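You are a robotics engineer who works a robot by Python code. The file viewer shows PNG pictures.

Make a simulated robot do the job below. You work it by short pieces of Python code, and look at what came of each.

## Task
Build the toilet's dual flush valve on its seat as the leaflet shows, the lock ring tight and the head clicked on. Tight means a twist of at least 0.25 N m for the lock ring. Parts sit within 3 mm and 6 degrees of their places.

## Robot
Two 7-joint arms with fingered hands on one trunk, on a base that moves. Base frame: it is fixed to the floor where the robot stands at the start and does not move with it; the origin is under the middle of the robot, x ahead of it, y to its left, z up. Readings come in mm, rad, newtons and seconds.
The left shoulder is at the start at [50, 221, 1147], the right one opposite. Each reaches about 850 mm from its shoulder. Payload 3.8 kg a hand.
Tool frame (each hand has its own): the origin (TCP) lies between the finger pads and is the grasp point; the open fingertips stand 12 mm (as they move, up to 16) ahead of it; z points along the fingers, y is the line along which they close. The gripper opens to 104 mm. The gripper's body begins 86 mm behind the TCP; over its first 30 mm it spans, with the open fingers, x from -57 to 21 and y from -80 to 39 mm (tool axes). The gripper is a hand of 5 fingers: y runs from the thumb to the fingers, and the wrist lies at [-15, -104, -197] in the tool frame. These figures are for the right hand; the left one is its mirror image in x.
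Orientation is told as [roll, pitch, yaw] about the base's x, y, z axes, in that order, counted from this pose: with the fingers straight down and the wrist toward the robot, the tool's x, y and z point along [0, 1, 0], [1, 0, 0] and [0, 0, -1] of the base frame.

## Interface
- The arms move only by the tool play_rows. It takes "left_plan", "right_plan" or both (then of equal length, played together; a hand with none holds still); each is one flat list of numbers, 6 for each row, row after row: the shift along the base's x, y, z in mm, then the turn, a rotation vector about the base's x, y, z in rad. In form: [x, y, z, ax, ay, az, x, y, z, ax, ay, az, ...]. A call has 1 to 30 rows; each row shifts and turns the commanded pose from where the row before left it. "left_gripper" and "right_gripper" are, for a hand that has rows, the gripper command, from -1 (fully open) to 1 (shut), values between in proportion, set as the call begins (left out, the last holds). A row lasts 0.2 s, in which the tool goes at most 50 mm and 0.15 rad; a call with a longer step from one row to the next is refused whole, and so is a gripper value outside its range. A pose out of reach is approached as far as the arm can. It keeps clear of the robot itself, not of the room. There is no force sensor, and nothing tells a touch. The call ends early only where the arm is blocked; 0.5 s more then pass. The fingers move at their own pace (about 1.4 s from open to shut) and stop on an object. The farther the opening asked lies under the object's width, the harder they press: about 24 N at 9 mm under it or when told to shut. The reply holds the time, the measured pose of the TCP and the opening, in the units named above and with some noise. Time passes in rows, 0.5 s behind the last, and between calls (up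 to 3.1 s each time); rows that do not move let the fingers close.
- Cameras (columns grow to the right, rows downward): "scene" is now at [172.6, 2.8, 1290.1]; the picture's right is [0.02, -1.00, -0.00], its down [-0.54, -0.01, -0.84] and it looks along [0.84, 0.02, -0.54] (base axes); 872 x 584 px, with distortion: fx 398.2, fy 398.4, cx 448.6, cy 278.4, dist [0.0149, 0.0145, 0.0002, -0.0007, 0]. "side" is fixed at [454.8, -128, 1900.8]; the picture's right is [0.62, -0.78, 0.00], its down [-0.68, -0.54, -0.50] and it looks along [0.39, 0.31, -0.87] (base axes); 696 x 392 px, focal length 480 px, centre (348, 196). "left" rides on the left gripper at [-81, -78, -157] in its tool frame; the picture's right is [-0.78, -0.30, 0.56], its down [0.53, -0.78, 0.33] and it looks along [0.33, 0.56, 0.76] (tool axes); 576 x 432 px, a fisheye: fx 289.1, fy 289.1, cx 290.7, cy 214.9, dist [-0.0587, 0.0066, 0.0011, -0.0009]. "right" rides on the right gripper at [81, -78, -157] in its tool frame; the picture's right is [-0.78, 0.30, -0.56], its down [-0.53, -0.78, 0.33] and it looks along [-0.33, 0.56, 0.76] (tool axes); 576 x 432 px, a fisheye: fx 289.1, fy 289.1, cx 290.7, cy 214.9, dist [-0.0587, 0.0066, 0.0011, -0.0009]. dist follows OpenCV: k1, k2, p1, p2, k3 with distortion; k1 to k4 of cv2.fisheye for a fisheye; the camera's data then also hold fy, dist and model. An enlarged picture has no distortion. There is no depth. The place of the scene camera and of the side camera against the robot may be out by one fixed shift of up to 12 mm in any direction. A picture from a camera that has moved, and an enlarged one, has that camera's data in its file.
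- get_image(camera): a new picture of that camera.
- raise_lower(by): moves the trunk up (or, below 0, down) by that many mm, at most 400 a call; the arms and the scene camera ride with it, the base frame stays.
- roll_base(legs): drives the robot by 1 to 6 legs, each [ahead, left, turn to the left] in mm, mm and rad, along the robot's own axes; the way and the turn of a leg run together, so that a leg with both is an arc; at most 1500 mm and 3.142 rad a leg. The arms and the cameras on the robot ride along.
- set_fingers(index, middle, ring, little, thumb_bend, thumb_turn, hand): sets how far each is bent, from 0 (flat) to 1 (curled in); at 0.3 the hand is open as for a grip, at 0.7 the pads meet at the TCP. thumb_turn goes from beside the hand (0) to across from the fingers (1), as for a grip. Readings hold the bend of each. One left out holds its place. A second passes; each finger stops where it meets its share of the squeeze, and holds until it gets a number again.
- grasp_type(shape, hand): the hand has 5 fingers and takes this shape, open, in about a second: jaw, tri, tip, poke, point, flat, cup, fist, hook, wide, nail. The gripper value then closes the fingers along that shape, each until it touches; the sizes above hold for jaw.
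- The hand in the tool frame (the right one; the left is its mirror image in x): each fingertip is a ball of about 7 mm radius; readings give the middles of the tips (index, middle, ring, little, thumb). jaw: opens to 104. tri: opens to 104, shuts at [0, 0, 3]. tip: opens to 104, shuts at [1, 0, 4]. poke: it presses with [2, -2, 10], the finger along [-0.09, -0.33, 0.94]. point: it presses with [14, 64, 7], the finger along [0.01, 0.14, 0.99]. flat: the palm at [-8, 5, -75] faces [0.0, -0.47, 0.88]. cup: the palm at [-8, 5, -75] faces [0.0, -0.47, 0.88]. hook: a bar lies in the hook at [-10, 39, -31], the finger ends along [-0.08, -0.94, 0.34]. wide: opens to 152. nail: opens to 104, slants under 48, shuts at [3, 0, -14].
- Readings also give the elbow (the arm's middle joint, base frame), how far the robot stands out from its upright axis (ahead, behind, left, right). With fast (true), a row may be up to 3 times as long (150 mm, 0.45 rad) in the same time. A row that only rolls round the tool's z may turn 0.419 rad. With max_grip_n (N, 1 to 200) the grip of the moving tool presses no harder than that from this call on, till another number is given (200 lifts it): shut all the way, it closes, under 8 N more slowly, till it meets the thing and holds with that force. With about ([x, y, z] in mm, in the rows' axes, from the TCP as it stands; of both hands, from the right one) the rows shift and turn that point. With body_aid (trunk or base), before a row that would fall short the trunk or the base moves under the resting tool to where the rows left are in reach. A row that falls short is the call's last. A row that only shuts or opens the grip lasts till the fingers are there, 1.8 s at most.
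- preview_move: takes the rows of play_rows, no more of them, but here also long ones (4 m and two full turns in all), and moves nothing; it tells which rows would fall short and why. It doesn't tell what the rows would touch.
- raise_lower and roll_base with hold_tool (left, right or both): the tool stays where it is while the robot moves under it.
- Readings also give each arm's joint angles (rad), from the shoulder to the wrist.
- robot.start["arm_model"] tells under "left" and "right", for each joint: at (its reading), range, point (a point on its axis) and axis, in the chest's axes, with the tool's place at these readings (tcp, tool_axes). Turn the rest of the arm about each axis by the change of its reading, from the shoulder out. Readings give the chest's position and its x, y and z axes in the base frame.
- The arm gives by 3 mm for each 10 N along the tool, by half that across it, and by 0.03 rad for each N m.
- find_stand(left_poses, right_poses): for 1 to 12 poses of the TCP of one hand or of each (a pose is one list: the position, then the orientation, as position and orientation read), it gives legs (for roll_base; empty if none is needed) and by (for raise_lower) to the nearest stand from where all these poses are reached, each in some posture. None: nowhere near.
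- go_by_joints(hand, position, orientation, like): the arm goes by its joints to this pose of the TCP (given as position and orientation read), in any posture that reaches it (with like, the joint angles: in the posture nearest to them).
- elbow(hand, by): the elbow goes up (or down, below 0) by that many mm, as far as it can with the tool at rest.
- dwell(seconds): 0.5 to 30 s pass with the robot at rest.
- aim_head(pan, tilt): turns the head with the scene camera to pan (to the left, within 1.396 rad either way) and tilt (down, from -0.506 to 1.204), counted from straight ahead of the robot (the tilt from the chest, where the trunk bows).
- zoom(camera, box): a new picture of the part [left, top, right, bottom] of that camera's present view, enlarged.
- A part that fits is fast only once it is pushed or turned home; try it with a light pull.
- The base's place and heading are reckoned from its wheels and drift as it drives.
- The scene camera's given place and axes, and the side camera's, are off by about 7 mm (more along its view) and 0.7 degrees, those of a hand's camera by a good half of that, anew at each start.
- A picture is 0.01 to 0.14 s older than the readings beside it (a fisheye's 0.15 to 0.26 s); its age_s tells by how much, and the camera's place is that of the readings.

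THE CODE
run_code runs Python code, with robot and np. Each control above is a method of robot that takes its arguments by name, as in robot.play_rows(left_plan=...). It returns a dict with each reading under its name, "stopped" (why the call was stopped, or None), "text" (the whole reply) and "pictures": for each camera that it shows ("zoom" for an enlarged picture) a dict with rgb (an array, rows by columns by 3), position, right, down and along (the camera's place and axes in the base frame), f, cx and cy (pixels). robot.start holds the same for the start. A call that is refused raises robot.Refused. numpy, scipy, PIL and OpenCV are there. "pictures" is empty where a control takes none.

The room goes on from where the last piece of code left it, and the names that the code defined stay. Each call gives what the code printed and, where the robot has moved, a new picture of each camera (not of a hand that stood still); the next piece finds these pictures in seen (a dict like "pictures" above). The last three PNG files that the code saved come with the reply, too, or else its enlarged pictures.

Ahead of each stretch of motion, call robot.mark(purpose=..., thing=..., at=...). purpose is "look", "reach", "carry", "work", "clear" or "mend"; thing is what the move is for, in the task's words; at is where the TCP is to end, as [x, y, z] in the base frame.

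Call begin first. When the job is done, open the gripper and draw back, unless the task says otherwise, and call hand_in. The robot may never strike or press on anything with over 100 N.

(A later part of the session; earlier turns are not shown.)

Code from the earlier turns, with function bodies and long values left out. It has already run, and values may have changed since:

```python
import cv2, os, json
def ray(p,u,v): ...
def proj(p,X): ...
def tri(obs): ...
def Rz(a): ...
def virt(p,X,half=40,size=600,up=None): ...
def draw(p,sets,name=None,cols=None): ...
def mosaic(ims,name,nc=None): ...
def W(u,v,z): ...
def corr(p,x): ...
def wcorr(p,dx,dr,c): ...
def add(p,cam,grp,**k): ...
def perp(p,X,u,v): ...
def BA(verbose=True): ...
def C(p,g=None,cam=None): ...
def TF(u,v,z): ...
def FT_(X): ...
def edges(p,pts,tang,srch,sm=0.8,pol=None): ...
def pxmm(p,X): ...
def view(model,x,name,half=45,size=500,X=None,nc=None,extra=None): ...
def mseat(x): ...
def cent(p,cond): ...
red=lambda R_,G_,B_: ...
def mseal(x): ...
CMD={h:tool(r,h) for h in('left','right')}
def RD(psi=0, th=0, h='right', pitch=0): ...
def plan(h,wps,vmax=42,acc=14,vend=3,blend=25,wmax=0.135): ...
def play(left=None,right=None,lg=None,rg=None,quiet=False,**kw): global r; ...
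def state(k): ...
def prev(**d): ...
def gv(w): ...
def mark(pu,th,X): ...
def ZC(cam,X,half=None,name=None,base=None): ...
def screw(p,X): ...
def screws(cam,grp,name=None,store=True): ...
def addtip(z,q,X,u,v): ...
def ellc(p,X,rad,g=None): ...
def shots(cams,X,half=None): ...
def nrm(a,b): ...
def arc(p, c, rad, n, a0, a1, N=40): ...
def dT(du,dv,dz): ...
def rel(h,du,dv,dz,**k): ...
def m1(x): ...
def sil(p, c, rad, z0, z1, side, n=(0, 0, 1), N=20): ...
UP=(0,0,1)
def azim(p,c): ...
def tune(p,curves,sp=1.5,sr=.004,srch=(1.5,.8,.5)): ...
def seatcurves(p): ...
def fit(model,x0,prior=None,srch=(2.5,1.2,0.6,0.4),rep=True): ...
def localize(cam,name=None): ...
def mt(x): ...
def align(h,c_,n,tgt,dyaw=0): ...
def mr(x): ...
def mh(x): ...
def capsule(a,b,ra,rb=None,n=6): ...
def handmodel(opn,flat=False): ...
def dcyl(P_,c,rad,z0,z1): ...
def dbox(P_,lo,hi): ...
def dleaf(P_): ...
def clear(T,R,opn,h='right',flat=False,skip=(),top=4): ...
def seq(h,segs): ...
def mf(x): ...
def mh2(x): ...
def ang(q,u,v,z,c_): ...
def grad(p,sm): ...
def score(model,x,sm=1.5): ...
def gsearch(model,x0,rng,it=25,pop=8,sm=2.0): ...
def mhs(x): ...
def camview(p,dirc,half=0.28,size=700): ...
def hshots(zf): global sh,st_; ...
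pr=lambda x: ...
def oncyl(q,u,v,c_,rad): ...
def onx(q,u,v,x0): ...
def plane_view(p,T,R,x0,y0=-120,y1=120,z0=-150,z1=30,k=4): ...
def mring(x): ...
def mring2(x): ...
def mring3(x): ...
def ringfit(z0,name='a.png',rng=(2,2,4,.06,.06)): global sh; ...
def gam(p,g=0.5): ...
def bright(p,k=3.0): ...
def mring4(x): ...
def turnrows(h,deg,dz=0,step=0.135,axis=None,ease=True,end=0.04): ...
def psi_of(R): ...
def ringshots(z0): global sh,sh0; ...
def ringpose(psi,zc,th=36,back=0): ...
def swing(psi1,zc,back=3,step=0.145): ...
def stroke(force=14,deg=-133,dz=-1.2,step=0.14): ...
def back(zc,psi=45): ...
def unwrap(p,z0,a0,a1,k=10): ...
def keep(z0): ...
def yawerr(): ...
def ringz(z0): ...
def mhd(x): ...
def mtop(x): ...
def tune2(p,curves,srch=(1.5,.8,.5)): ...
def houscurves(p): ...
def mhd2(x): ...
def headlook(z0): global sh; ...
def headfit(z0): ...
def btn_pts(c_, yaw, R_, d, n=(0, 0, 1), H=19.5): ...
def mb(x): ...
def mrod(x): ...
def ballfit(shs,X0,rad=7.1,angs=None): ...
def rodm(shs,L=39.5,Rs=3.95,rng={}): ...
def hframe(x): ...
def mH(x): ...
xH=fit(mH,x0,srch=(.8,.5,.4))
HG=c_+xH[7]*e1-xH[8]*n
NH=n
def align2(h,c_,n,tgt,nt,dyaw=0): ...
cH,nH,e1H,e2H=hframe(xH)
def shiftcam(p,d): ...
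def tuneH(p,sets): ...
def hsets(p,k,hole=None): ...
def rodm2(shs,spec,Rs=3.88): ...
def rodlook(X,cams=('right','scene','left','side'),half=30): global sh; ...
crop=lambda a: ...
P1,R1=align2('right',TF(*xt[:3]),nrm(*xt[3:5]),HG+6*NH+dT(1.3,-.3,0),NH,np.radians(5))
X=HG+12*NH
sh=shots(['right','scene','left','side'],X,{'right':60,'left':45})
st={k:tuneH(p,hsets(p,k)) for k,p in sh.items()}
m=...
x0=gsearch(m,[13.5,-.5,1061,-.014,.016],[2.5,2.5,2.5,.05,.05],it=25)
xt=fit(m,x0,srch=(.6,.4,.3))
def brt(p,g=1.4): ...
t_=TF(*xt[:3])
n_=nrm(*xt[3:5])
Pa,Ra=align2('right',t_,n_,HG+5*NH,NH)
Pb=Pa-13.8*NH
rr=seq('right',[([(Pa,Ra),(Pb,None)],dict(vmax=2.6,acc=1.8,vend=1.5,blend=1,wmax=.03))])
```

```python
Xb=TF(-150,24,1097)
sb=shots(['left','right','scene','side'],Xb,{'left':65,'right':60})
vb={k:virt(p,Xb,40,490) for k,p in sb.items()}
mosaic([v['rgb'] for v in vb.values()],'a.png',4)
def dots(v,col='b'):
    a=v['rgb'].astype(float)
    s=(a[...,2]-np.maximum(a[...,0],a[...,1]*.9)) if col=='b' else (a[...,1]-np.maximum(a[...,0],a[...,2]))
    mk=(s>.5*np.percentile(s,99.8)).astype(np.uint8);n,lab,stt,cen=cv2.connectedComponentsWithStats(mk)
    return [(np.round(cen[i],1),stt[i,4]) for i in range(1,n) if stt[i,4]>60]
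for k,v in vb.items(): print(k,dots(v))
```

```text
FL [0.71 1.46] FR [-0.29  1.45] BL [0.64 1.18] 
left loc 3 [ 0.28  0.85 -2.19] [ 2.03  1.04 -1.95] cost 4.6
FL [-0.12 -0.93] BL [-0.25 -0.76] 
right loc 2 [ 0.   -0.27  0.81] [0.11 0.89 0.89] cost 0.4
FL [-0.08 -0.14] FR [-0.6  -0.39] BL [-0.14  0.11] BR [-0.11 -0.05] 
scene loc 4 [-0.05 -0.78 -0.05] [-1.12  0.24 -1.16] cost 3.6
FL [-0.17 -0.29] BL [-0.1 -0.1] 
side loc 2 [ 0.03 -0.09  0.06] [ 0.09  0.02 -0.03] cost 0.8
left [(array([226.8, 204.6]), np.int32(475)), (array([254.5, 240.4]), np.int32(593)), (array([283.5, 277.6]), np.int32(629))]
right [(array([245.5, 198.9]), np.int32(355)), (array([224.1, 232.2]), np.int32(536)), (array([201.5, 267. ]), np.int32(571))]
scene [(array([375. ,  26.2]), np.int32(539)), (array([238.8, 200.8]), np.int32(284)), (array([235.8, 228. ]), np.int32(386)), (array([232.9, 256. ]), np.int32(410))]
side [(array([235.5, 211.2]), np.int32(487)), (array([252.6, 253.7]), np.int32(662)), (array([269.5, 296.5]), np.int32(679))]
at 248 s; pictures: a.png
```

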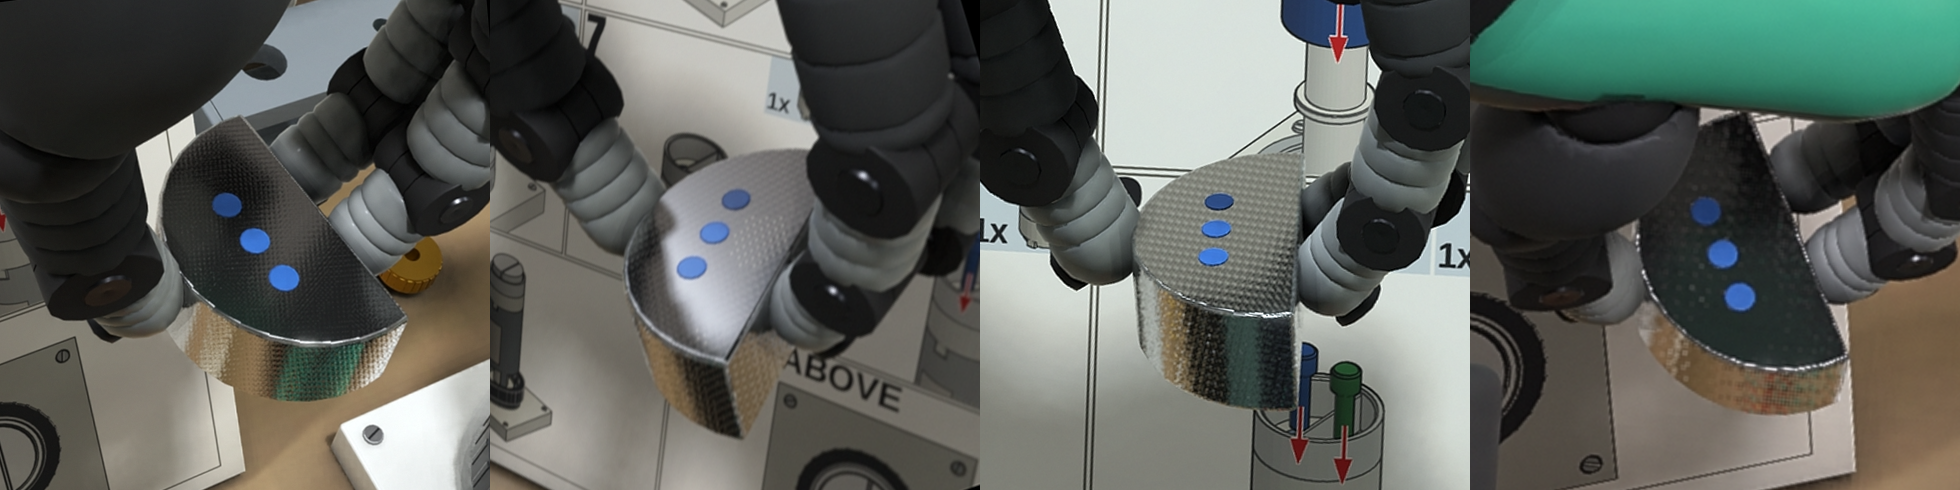

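```python
def bframe(x):
    n=nrm(*x[4:6]);n=n/np.linalg.norm(n);e1=dT(np.cos(x[3]),np.sin(x[3]),0);e1-=n*(e1@n);e1/=np.linalg.norm(e1);return TF(*x[:3]),n,e1,np.cross(n,e1)
def anchor(shs,uvs,vs):
    Y,e=tri([(vs[k],*uv) for k,uv in uvs.items()]);out={}
    for k,uv in uvs.items():
        o,d=ray(vs[k],*uv);off=(Y-o)-d*((Y-o)@d);q=dict(shs[k]);q['position']=np.array(q['position'])+off;out[k]=q
    return Y,e,out
Y,e,sa=anchor(sb,dict(left=(254.5,240.4),right=(224.1,232.2),scene=(235.8,228),side=(252.6,253.7)),vb);print(FT_(Y),e)
RB,DB,HBt=23.3,3.45,18.0
def bcurve(x,a0,a1,dz=0,R_=RB,N=30):
    c_,n,e1,e2=bframe(x);t=np.radians(np.linspace(a0,a1,N));return c_-dz*n+R_*(np.outer(np.cos(t),e1)+np.outer(np.sin(t),e2))
def bflat(x,w0,w1,dz=0,d=DB,N=20):
    c_,n,e1,e2=bframe(x);return c_-dz*n+d*e1+np.outer(np.linspace(w0,w1,N),e2)
def bvert(x,s,d=DB,R_=RB,N=15):
    c_,n,e1,e2=bframe(x);return c_+d*e1+s*np.sqrt(R_**2-d**2)*e2-np.outer(np.linspace(2,HBt-2,N),n)
def mB(x):
    c_,n,e1,e2=bframe(x)
    return [(sa['left'],bcurve(x,90,140,.2)),(sa['left'],bcurve(x,205,275,HBt-.3,RB-.2)),(sa['left'],bflat(x,-21,21,.2)),
            (sa['right'],bcurve(x,95,160,.2)),(sa['right'],bcurve(x,235,275,HBt-.3,RB-.2)),(sa['right'],sil(sa['right'],c_,RB,-16,-7,-1,n,10)),(sa['right'],bflat(x,-22,-13,HBt-.3)),
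            (sa['scene'],bcurve(x,90,160,.2)),(sa['scene'],bcurve(x,200,255,HBt-.3,RB-.2)),(sa['scene'],bvert(x,-1)),(sa['scene'],sil(sa['scene'],c_,RB,-16,-8,-1,n,10)),
            (sa['side'],bcurve(x,210,275,HBt-.3,RB-.2)),(sa['side'],bflat(x,12,21,.2))]
def dprior(x):
    c_,n,e1,e2=bframe(x);return (c_-9.9*e1+.35*n-Y)/.15
y=FT_(Y);x0=gsearch(mB,[y[0]+9.9,y[1]+.9,y[2]-.35,np.radians(5),0,0],[.6,.6,.5,.05,.06,.06],it=25);xB=fit(mB,x0,prior=dprior,srch=(.8,.5,.4));print(xB,np.degrees(xB[3]),xB[4:6]*1000)
mosaic([draw(virt(p,Xb,40,490),[np.vstack([s for q,s in mB(xB) if q is p])]) for p in sa.values()],'a.png',4)
```

```text
[-150.52   20.4  1102.93] [0.6, 0.1, 0.1, 0.7]
gs 4.68 [-140.82   20.73 1102.41    0.12    0.02   -0.01]
fit med [(0.06, 18), (0.24, 12), (0.08, 14), (0.03, 22), (0.35, 5), (0.06, 8), (0.1, 12), (0.04, 22), (0.21, 23), (0.05, 9), (0.07, 7), (0.41, 7), (0.03, 17)]
[-140.62   21.34 1101.99    0.12    0.04   -0.01] 6.9299083119284814 [ 39.58 -13.17]
at 248 s; pictures: a.png
```

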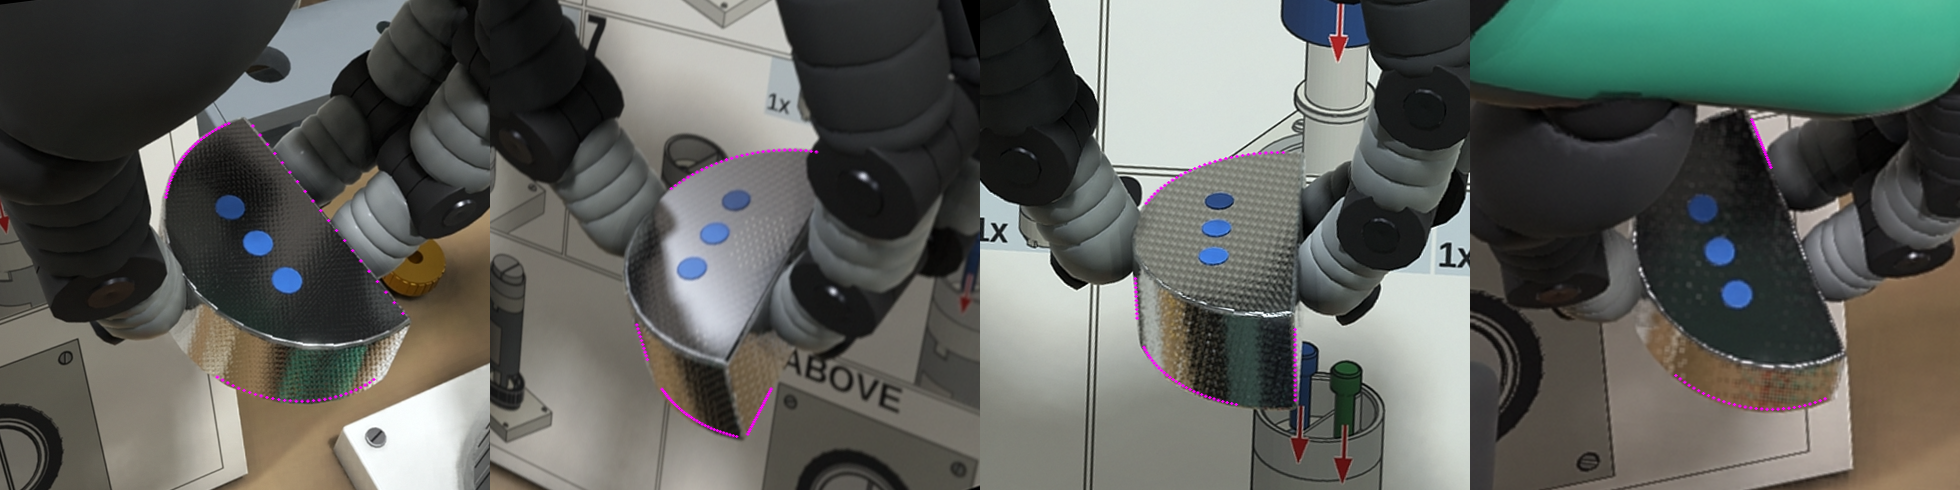

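```python
c_,n_,e1_,e2_=bframe(xB)
P1,R1=align2('left',c_,n_,cH+(HBt+5)*nH,nH,xH[5]-xB[3]);print(FT_(P1),psi_of(R1))
rr=plan('right',[(CMD['right'][0]+dT(0,0,35),None),(TF(230,-90,1110),RD(0))],vmax=36,acc=9,blend=25)
rl=np.r_[np.zeros((3,6)),plan('left',[(P1+dT(0,0,10),R1),(P1,None)],vmax=24,acc=6,vend=2,blend=15)]
print(len(rr),len(rl));prev(right=rr);prev(left=rl)
mark('carry','blue button',P1)
play(right=rr,left=rl)
X=cH+10*nH
sh=shots(['left','right','scene','side'],X,{'left':70,'right':45})
vs={k:virt(p,X,42,800) for k,p in sh.items()}
mosaic([v['rgb'] for v in vs.values()],'a.png',2)
for k,v in vs.items(): print(k,dots(v))
```

```text
[  -9.9     4.29 1093.83] -90.65450169878784
12 14
every row is in reach
right fingertips at the last pose, as now bent (base frame): [[1000.0, -201.0, 1126.0], [999.0, -223.0, 1163.0], [1012.0, -236.0, 1171.0], [1022.0, -242.0, 1178.0], [982.0, -229.0, 1127.0]]
every row is in reach
left fingertips at the last pose, as now bent (base frame): [[850.0, -27.0, 1092.0], [860.0, -13.0, 1091.0], [848.0, 18.0, 1156.0], [854.0, 29.0, 1161.0], [823.0, 2.0, 1090.0]]
left at [  -8.8     2.15 1094.7 ] cmd [  -9.9     4.29 1093.83] rot err [4.46 1.26 2.53] open 23.4 t 251.7
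right at [ 231.11  -90.22 1111.4 ] cmd [ 230.  -90. 1110.] rot err [-4.   -0.    2.08] open 18.9 t 251.7
FL [1.36 1.23] FR [0.72 1.24] BL [1.39 0.82] 
left loc 3 [-0.1  -0.13 -2.35] [-0.21  1.49 -1.17] cost 2.6
FL [ 0.49 -1.67] FR [ 0.09 -1.36] BR [-0.19 -1.22] 
right loc 3 [ 0.68 -0.68  0.48] [-1.41 -0.72  3.34] cost 2.3
FL [-0.06 -0.17] FR [-0.1  -0.25] BL [-0.08  0.12] 
scene loc 3 [-0.22 -0.45  0.49] [-0.64  0.34 -0.98] cost 0.6
FL [-0.17 -0.3 ] FR [-0.2  -0.29] BL [-0.03 -0.04] 
side loc 3 [ 0.03 -0.11  0.07] [ 0.1   0.01 -0.09] cost 1.7
left [(array([297.6, 298.3]), np.int32(1343)), (array([347.2, 352.2]), np.int32(1606)), (array([399. , 408.6]), np.int32(1625))]
right [(array([351.1, 223.1]), np.int32(788)), (array([311. , 265.1]), np.int32(1258)), (array([267.5, 309.1]), np.int32(1305))]
scene [(array([303.4, 266.8]), np.int32(798)), (array([314.4, 309. ]), np.int32(1009)), (array([325.5, 353.3]), np.int32(1039))]
side [(array([306.9, 323.1]), np.int32(1278)), (array([343.8, 383.3]), np.int32(1659)), (array([381.2, 445.4]), np.int32(1615))]
at 252 s; pictures: scene, right, left, side, a.png
```

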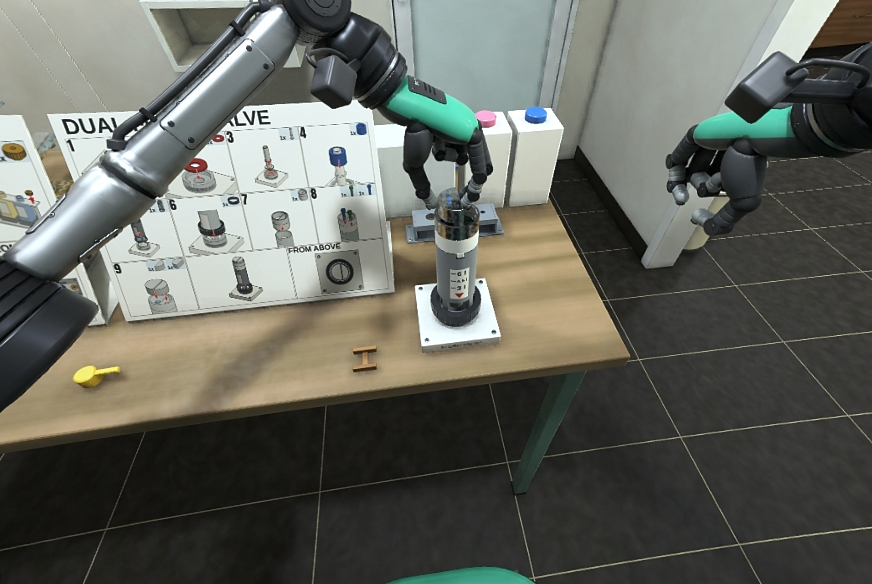

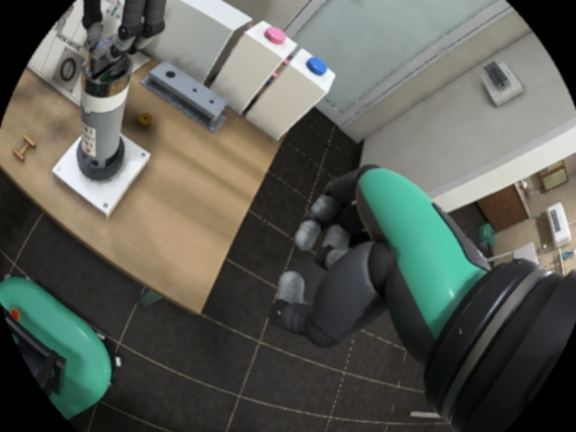

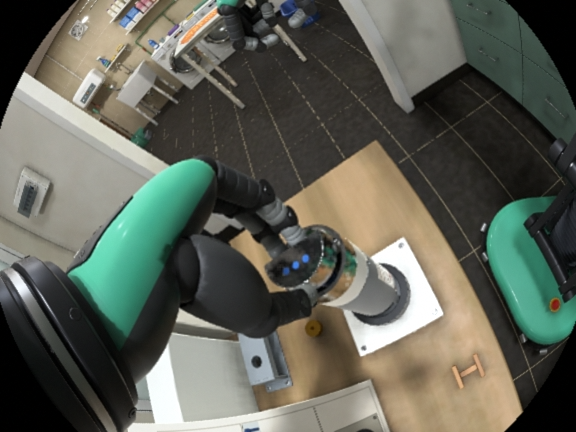

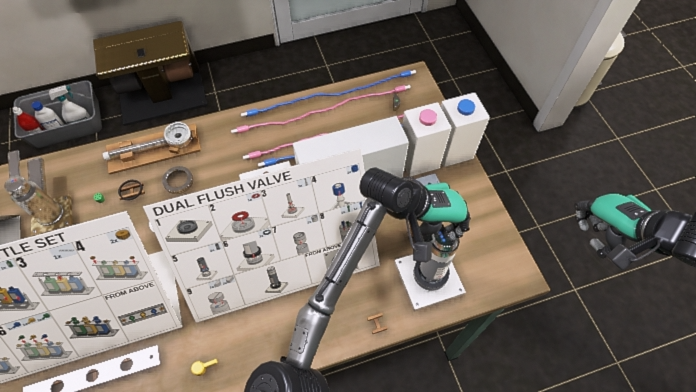

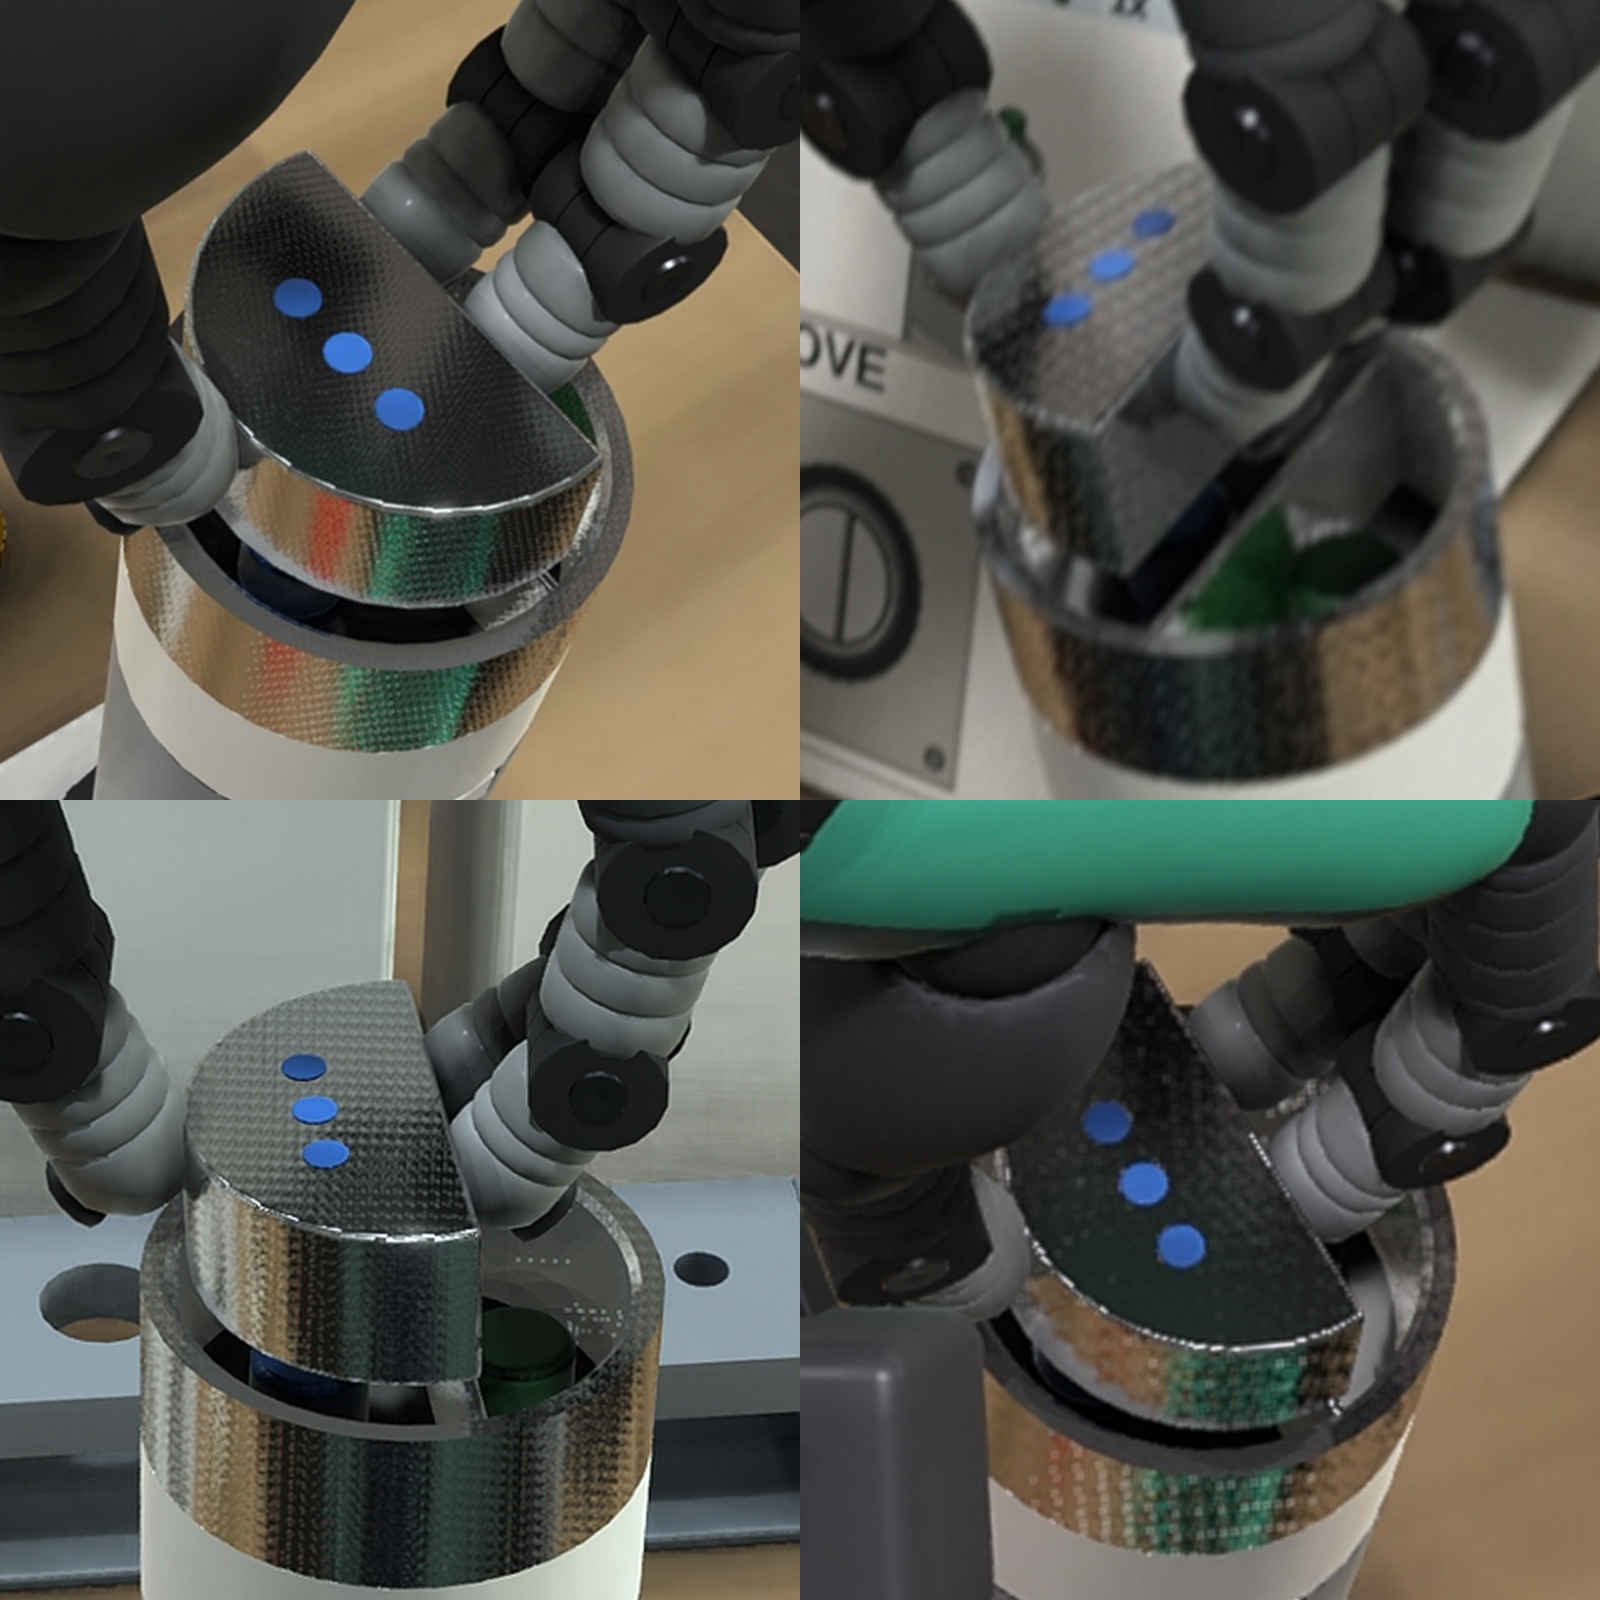

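```python
def hsets2(p,k,c_,n):
    a_=azim(p,c_);S_=[arc(p,c_-20*n,27.92,n,a_-65,a_+65,50),sil(p,c_,27.92,-18,-3,1,n,15),arc(p,c_,27.92,n,a_+80,a_+115,20)]
    if k in('scene','right'):S_+=[sil(p,c_,27.92,-18,-3,-1,n,15)]
    if k in('left','side','scene'):S_+=[arc(p,c_,27.92,n,a_-40,a_+20,30)]
    return S_
def mh3(x):
    c_,n,_,_=hframe(np.r_[x[:3],xH[3:6]]);return [(sh[k],s) for k in('scene','side') for s in hsets2(sh[k],k,c_,n)]
xh=fit(mh3,xH[:3],srch=(.8,.5,.4));print('head',xh,'before',xH[:3])
cH2=TF(*xh)
st={k:tuneH(p,hsets2(p,k,cH2,nH)) for k,p in sh.items()}
dd={k:[d[0] for d in dots(virt(p,X,42,800))] for k,p in st.items()};vt={k:virt(p,X,42,800) for k,p in st.items()}
D3=[]
for i in range(3):
    Y,e=tri([(vt[k],*dd[k][i]) for k in dd]);D3.append(Y);print(FT_(Y),e)
Y=D3[1];sa=st
def mB(x):
    c_,n,e1,e2=bframe(x)
    return [(sa['left'],bcurve(x,90,130,.2)),(sa['left'],bcurve(x,200,275,HBt-.3,RB-.2)),(sa['left'],bflat(x,-21,21,.2)),
            (sa['right'],bflat(x,-22,0,HBt-.3)),
            (sa['scene'],bcurve(x,90,160,.2)),(sa['scene'],bcurve(x,200,270,HBt-.3,RB-.2)),(sa['scene'],bvert(x,-1)),(sa['scene'],bflat(x,-21,21,.2)),
            (sa['side'],bcurve(x,210,275,HBt-.3,RB-.2)),(sa['side'],bflat(x,-21,21,.2))]
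def dprior(x):
    c_,n,e1,e2=bframe(x);return np.concatenate([(c_-9.9*e1+.35*n+s*8*e2-y)/.2 for s,y in zip((1,0,-1),D3)])
y=FT_(Y);x0=gsearch(mB,[y[0]+9.9,y[1]+.2,y[2]-.35,np.radians(1),-.014,.016],[.5,.5,.4,.04,.06,.06],it=25);xB=fit(mB,x0,prior=dprior,srch=(.6,.4,.3));print(xB,np.degrees(xB[3]),xB[4:6]*1000)
c_,n_,_,_=bframe(xB);print('bottom centre',FT_(c_-HBt*n_),'rim centre',xh)
dv=lambda p:cH2+5.2*e1H-2*nH+np.outer(np.linspace(-23,23,24),e2H)
mosaic([draw(vt[k],[np.vstack([s for q,s in mB(xB) if q is p]),np.vstack(hsets2(p,k,cH2,nH)),dv(p)]) for k,p in sa.items()],'a.png',2)
```

```text
fit med [(0.02, 42), (0.12, 11), (0.12, 13), (0.06, 12), (0.05, 26), (0.11, 22), (0.06, 14), (0.14, 12), (0.31, 6)]
head [  -0.29   -0.64 1073.96] before [  -0.73   -0.58 1073.44]
gs 4.86 [ 1.2  -0.29]
  shift [ 1.05 -0.3 ]
gs 5.18 [-1.4  -1.33]
  shift [-1.34 -0.07]
gs 5.17 [ 0.17 -0.03]
  shift [ 0.07 -0.02]
gs 4.59 [-0.28  0.31]
  shift [-0.25  0.28]
[ -10.57    6.78 1097.13] [0.5, 1.0, 0.8, 0.7]
[ -10.35   -1.01 1097.41] [0.4, 1.0, 0.8, 0.7]
[ -10.18   -9.   1097.76] [0.5, 1.0, 0.8, 0.7]
gs 4.29 [  -0.6    -1.3  1096.66    0.03   -0.04    0.03]
fit med [(0.04, 10), (0.02, 26), (0.02, 13), (0.3, 4), (0.08, 1), (0.09, 21), (0.06, 8), (0.09, 12), (0.14, 9), (0.09, 14)]
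[  -0.49   -0.9  1097.15    0.02   -0.01    0.04] 1.2685312255391001 [-11.4  39.5]
bottom centre [  -0.28   -1.61 1079.17] rim centre [  -0.29   -0.64 1073.96]
at 252 s; pictures: a.png
```

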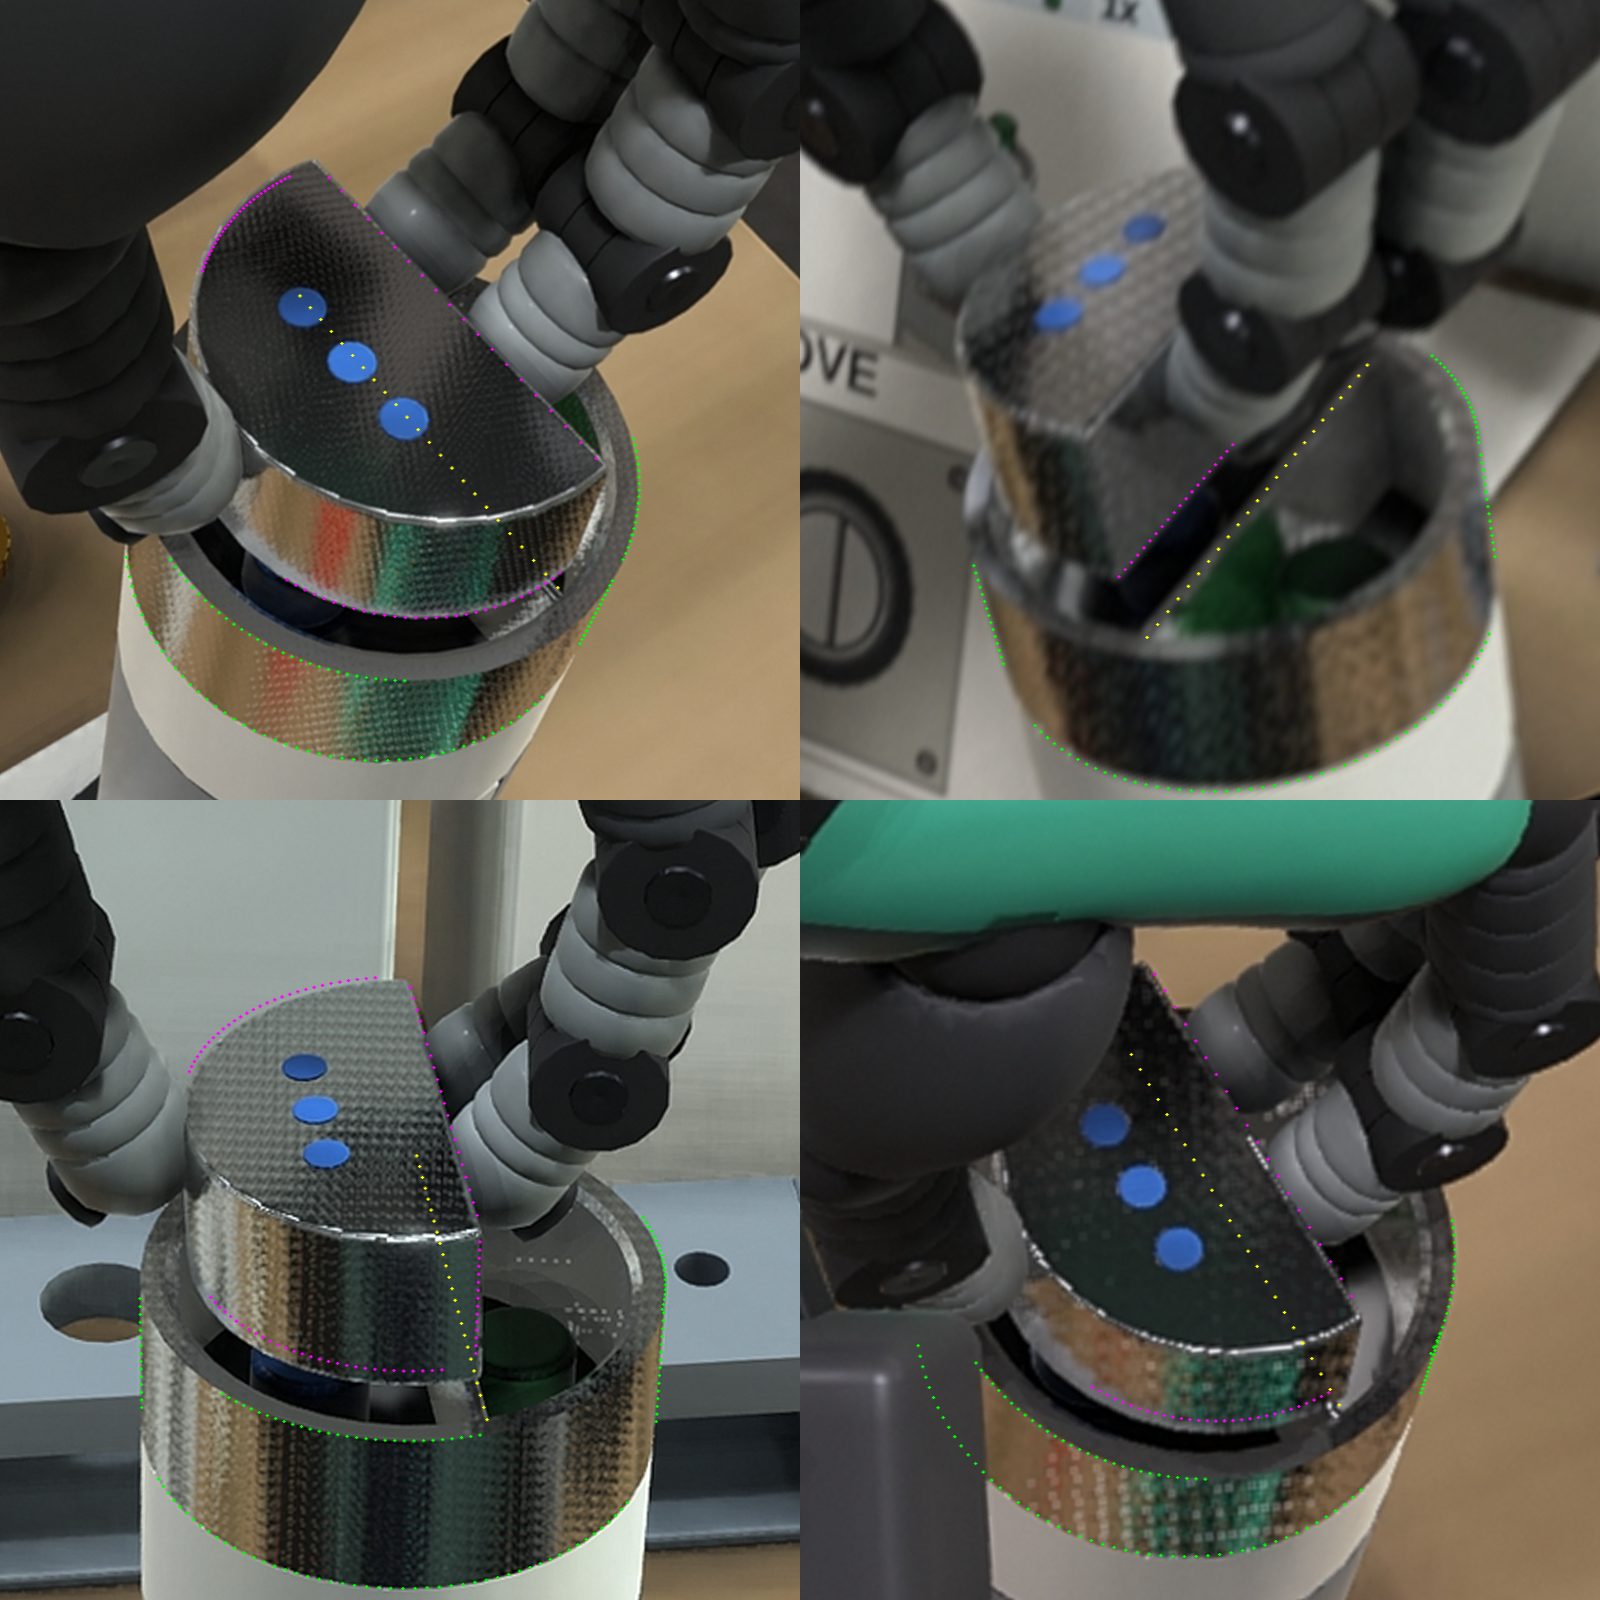

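```python
KS=['left','right','scene','side']
def shift3(p,d):
    q=dict(p);a=cH2-np.array(p['position']);a/=np.linalg.norm(a);rr=np.cross(a,UP);rr/=np.linalg.norm(rr);q['position']=np.array(p['position'],float)+d[0]*rr+d[1]*np.cross(a,rr)+d[2]*a;return q
duv={k:np.array([proj(sh[k],ray(vs[k],*d[0])[0]+300*ray(vs[k],*d[0])[1])[0] for d in dots(vs[k])]) for k in KS}
def cams(x): return {k:shift3(sh[k],x[10+3*i:13+3*i]) for i,k in enumerate(KS)}
def mJ(x):
    s=cams(x);c_=TF(*x[7:10]);H=x[6];o=[]
    o+=[(s['left'],bcurve(x,90,125,.2)),(s['left'],bcurve(x,200,270,H-.3,RB-.2)),(s['left'],bflat(x,-21,21,.2)),(s['right'],bflat(x,-22,0,H-.3)),
        (s['scene'],bcurve(x,90,160,.2)),(s['scene'],bcurve(x,200,270,H-.3,RB-.2)),(s['scene'],bvert(x,-1)),(s['scene'],bflat(x,-21,21,.2)),(s['side'],bcurve(x,210,270,H-.3,RB-.2)),(s['side'],bflat(x,-21,21,.2))]
    for k in KS:o+=[(s[k],c) for c in hsets2(sh[k],k,c_,nH)]
    return o
def pJ(x):
    s=cams(x);c_,n,e1,e2=bframe(x);P3=np.array([c_-9.9*e1+.35*n+t*8*e2 for t in(1,0,-1)]);o=[]
    for k in KS:o+=list(((proj(s[k],P3)-duv[k])/pxmm(sh[k],c_)/.12).ravel())
    sg=np.array([1,1,1.5,1.5,1.5,1.5,.3,.3,.3,.3,.3,.3])
    return np.r_[o,x[10:]/sg]
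x0=np.r_[xB,19.0,xh,np.zeros(12)];x0[10:13]=[1,-.3,0]
xJ=fit(mJ,x0,prior=pJ,srch=(1.4,1.0,.6,.4));print(xJ,np.degrees(xJ[3]),xJ[4:6]*1000)
c_,n_,_,_=bframe(xJ);print('bottom centre',FT_(c_-xJ[6]*n_),'rim centre',xJ[7:10])
s=cams(xJ);m_=mJ(xJ)
mosaic([draw(virt(s[k],X,42,800),[np.vstack([c for q,c in m_ if q['cam']==k]),TF(*xJ[7:10])+5.2*e1H-2*nH+np.outer(np.linspace(-23,23,24),e2H)]) for k in KS],'a.png',2)
```

```text
fit med [(0.11, 18), (0.05, 21), (0.02, 14), (0.02, 15), (0.11, 21), (0.04, 25), (0.12, 8), (0.06, 13), (0.13, 21), (0.07, 9), (0.09, 23), (0.14, 6), (0.12, 7), (0.18, 11), (0.26, 4), (0.49, 5), (0.44, 3), (0.62, 1), (0.05, 43), (0.03, 13), (0.09, 15), (0.03, 13), (0.06, 19), (0.08, 31), (0.05, 12), (0.02, 15), (0.15, 15)]
[  -0.26   -0.95 1096.61    0.02   -0.03    0.05   19.31   -0.12   -0.29 1073.8     1.17    1.49    0.52   -1.41    1.89   -0.09    0.18   -0.16
   -0.02   -0.24   -0.01   -0.  ] 1.2671560263911046 [-26.98  46.09]
bottom centre [   0.26   -1.84 1077.33] rim centre [  -0.12   -0.29 1073.8 ]
at 252 s; pictures: a.png
```

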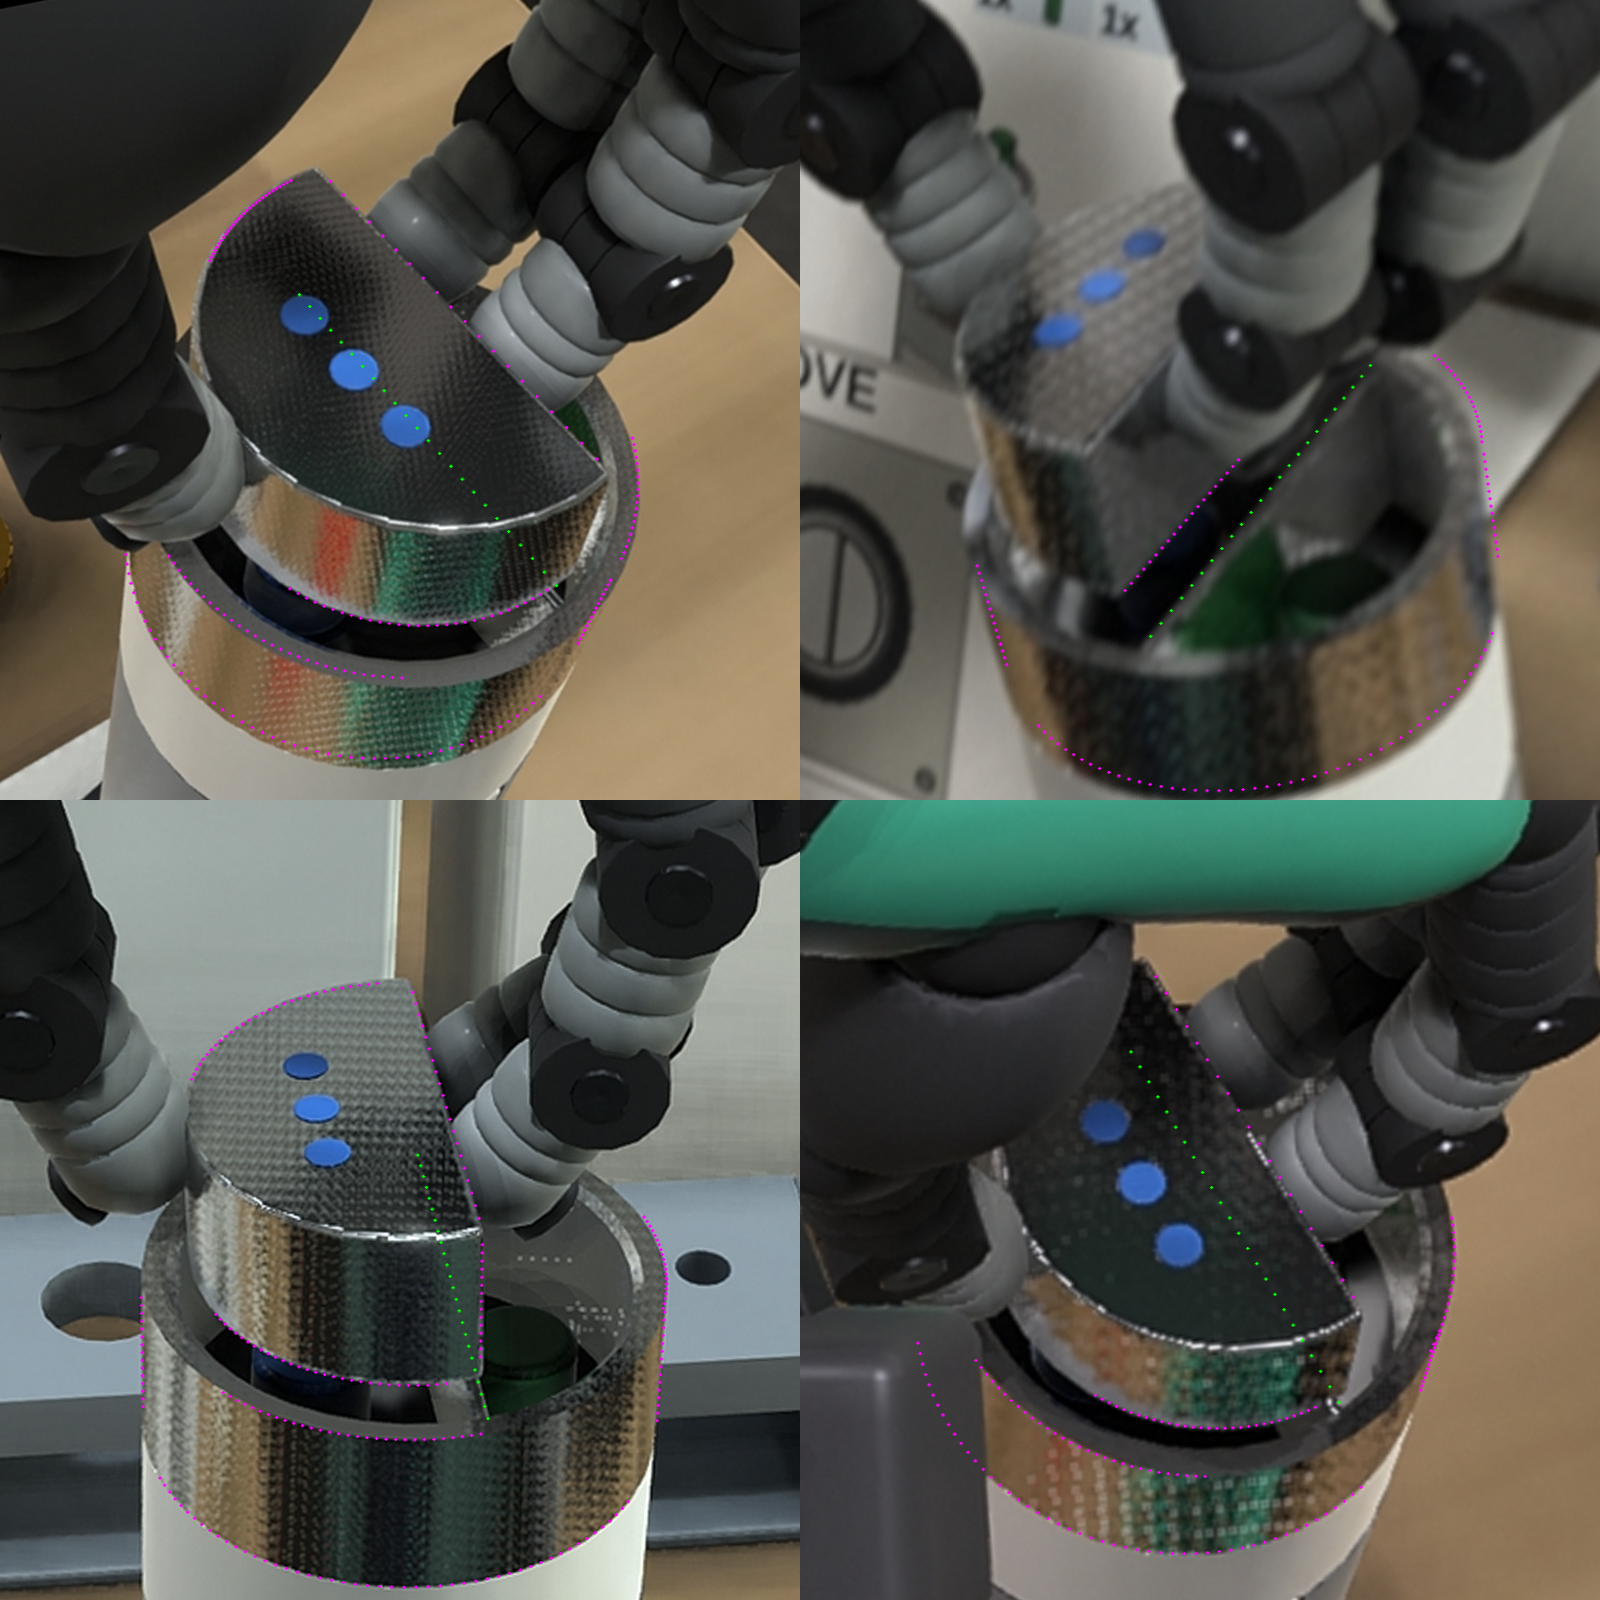

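```python
def hsets3(p,k,c_,n):
    a_=azim(p,c_);lo=-35 if k=='side' else -70
    S_=[arc(p,c_-20*n,27.92,n,a_+lo,a_+70,60),sil(p,c_,27.92,-28,-21,1,n,12)]
    if k!='side':S_+=[sil(p,c_,27.92,-28,-21,-1,n,12)]
    if k in('scene','side'):S_+=[arc(p,c_,27.92,n,a_+80,a_+115,20)]
    return S_
st={}
for k,p in sh.items():
    sets=hsets3(p,k,cH2,nH);m=lambda d:[(shift3(p,np.r_[d,0]),s) for s in sets]
    d=gsearch(m,[0,0],[2.5,2.5],it=15);d=fit(m,d,srch=(.5,.4));print(k,d);st[k]=shift3(p,np.r_[d,0])
D3=[]
for i in range(3):
    Y,e=tri([(st[k],*duv[k][i]) for k in KS]);D3.append(Y);print(FT_(Y),e)
sa=st;HBt=19.0
y=FT_(D3[1]);x0=gsearch(mB,[y[0]+9.9,y[1]+.2,y[2]-.35,np.radians(1),-.014,.03],[.5,.5,.4,.03,.06,.04],it=25);xB=fit(mB,x0,prior=dprior,srch=(.6,.4,.3));print(xB,np.degrees(xB[3]),xB[4:6]*1000)
c_,n_,_,_=bframe(xB);print('bottom centre',FT_(c_-HBt*n_),'rim centre',xh)
mosaic([draw(virt(p,X,42,800),[np.vstack([s for q,s in mB(xB) if q is p]),np.vstack(hsets3(p,k,cH2,nH)),dv(p)]) for k,p in sa.items()],'a.png',2)
```

```text
gs 4.89 [1.05 0.82]
fit med [(0.04, 39), (0.31, 10), (0.03, 5)]
left [0.7  0.72]
gs 5.39 [-0.7   1.58]
fit med [(0.15, 8), (0.04, 7), (0.32, 2)]
right [-0.66  1.32]
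gs 5.4 [0.16 0.17]
fit med [(0.08, 53), (0.1, 7), (0.09, 11), (0.11, 14)]
scene [ 0.15 -0.02]
gs 5.13 [0.27 0.2 ]
fit med [(0.04, 45), (0.23, 7), (0.06, 12)]
side [-0.08  0.21]
[ -10.23    7.15 1096.4 ] [0.6, 0.5, 0.5, 0.7]
[ -10.     -0.67 1096.69] [0.5, 0.6, 0.5, 0.7]
[  -9.83   -8.68 1097.04] [0.6, 0.6, 0.5, 0.7]
gs 4.53 [  -0.39   -0.2  1096.52    0.02   -0.06    0.05]
fit med [(0.15, 5), (0.2, 5), (0.03, 10), (0.01, 15), (0.06, 12), (0.09, 12), (0.08, 12), (0.1, 8), (0.05, 11), (0.05, 11)]
[  -0.16   -0.55 1096.57    0.02   -0.03    0.04] 1.3247818587965394 [-32.17  44.62]
bottom centre [   0.45   -1.4  1077.6 ] rim centre [  -0.29   -0.64 1073.96]
at 252 s; pictures: a.png
```

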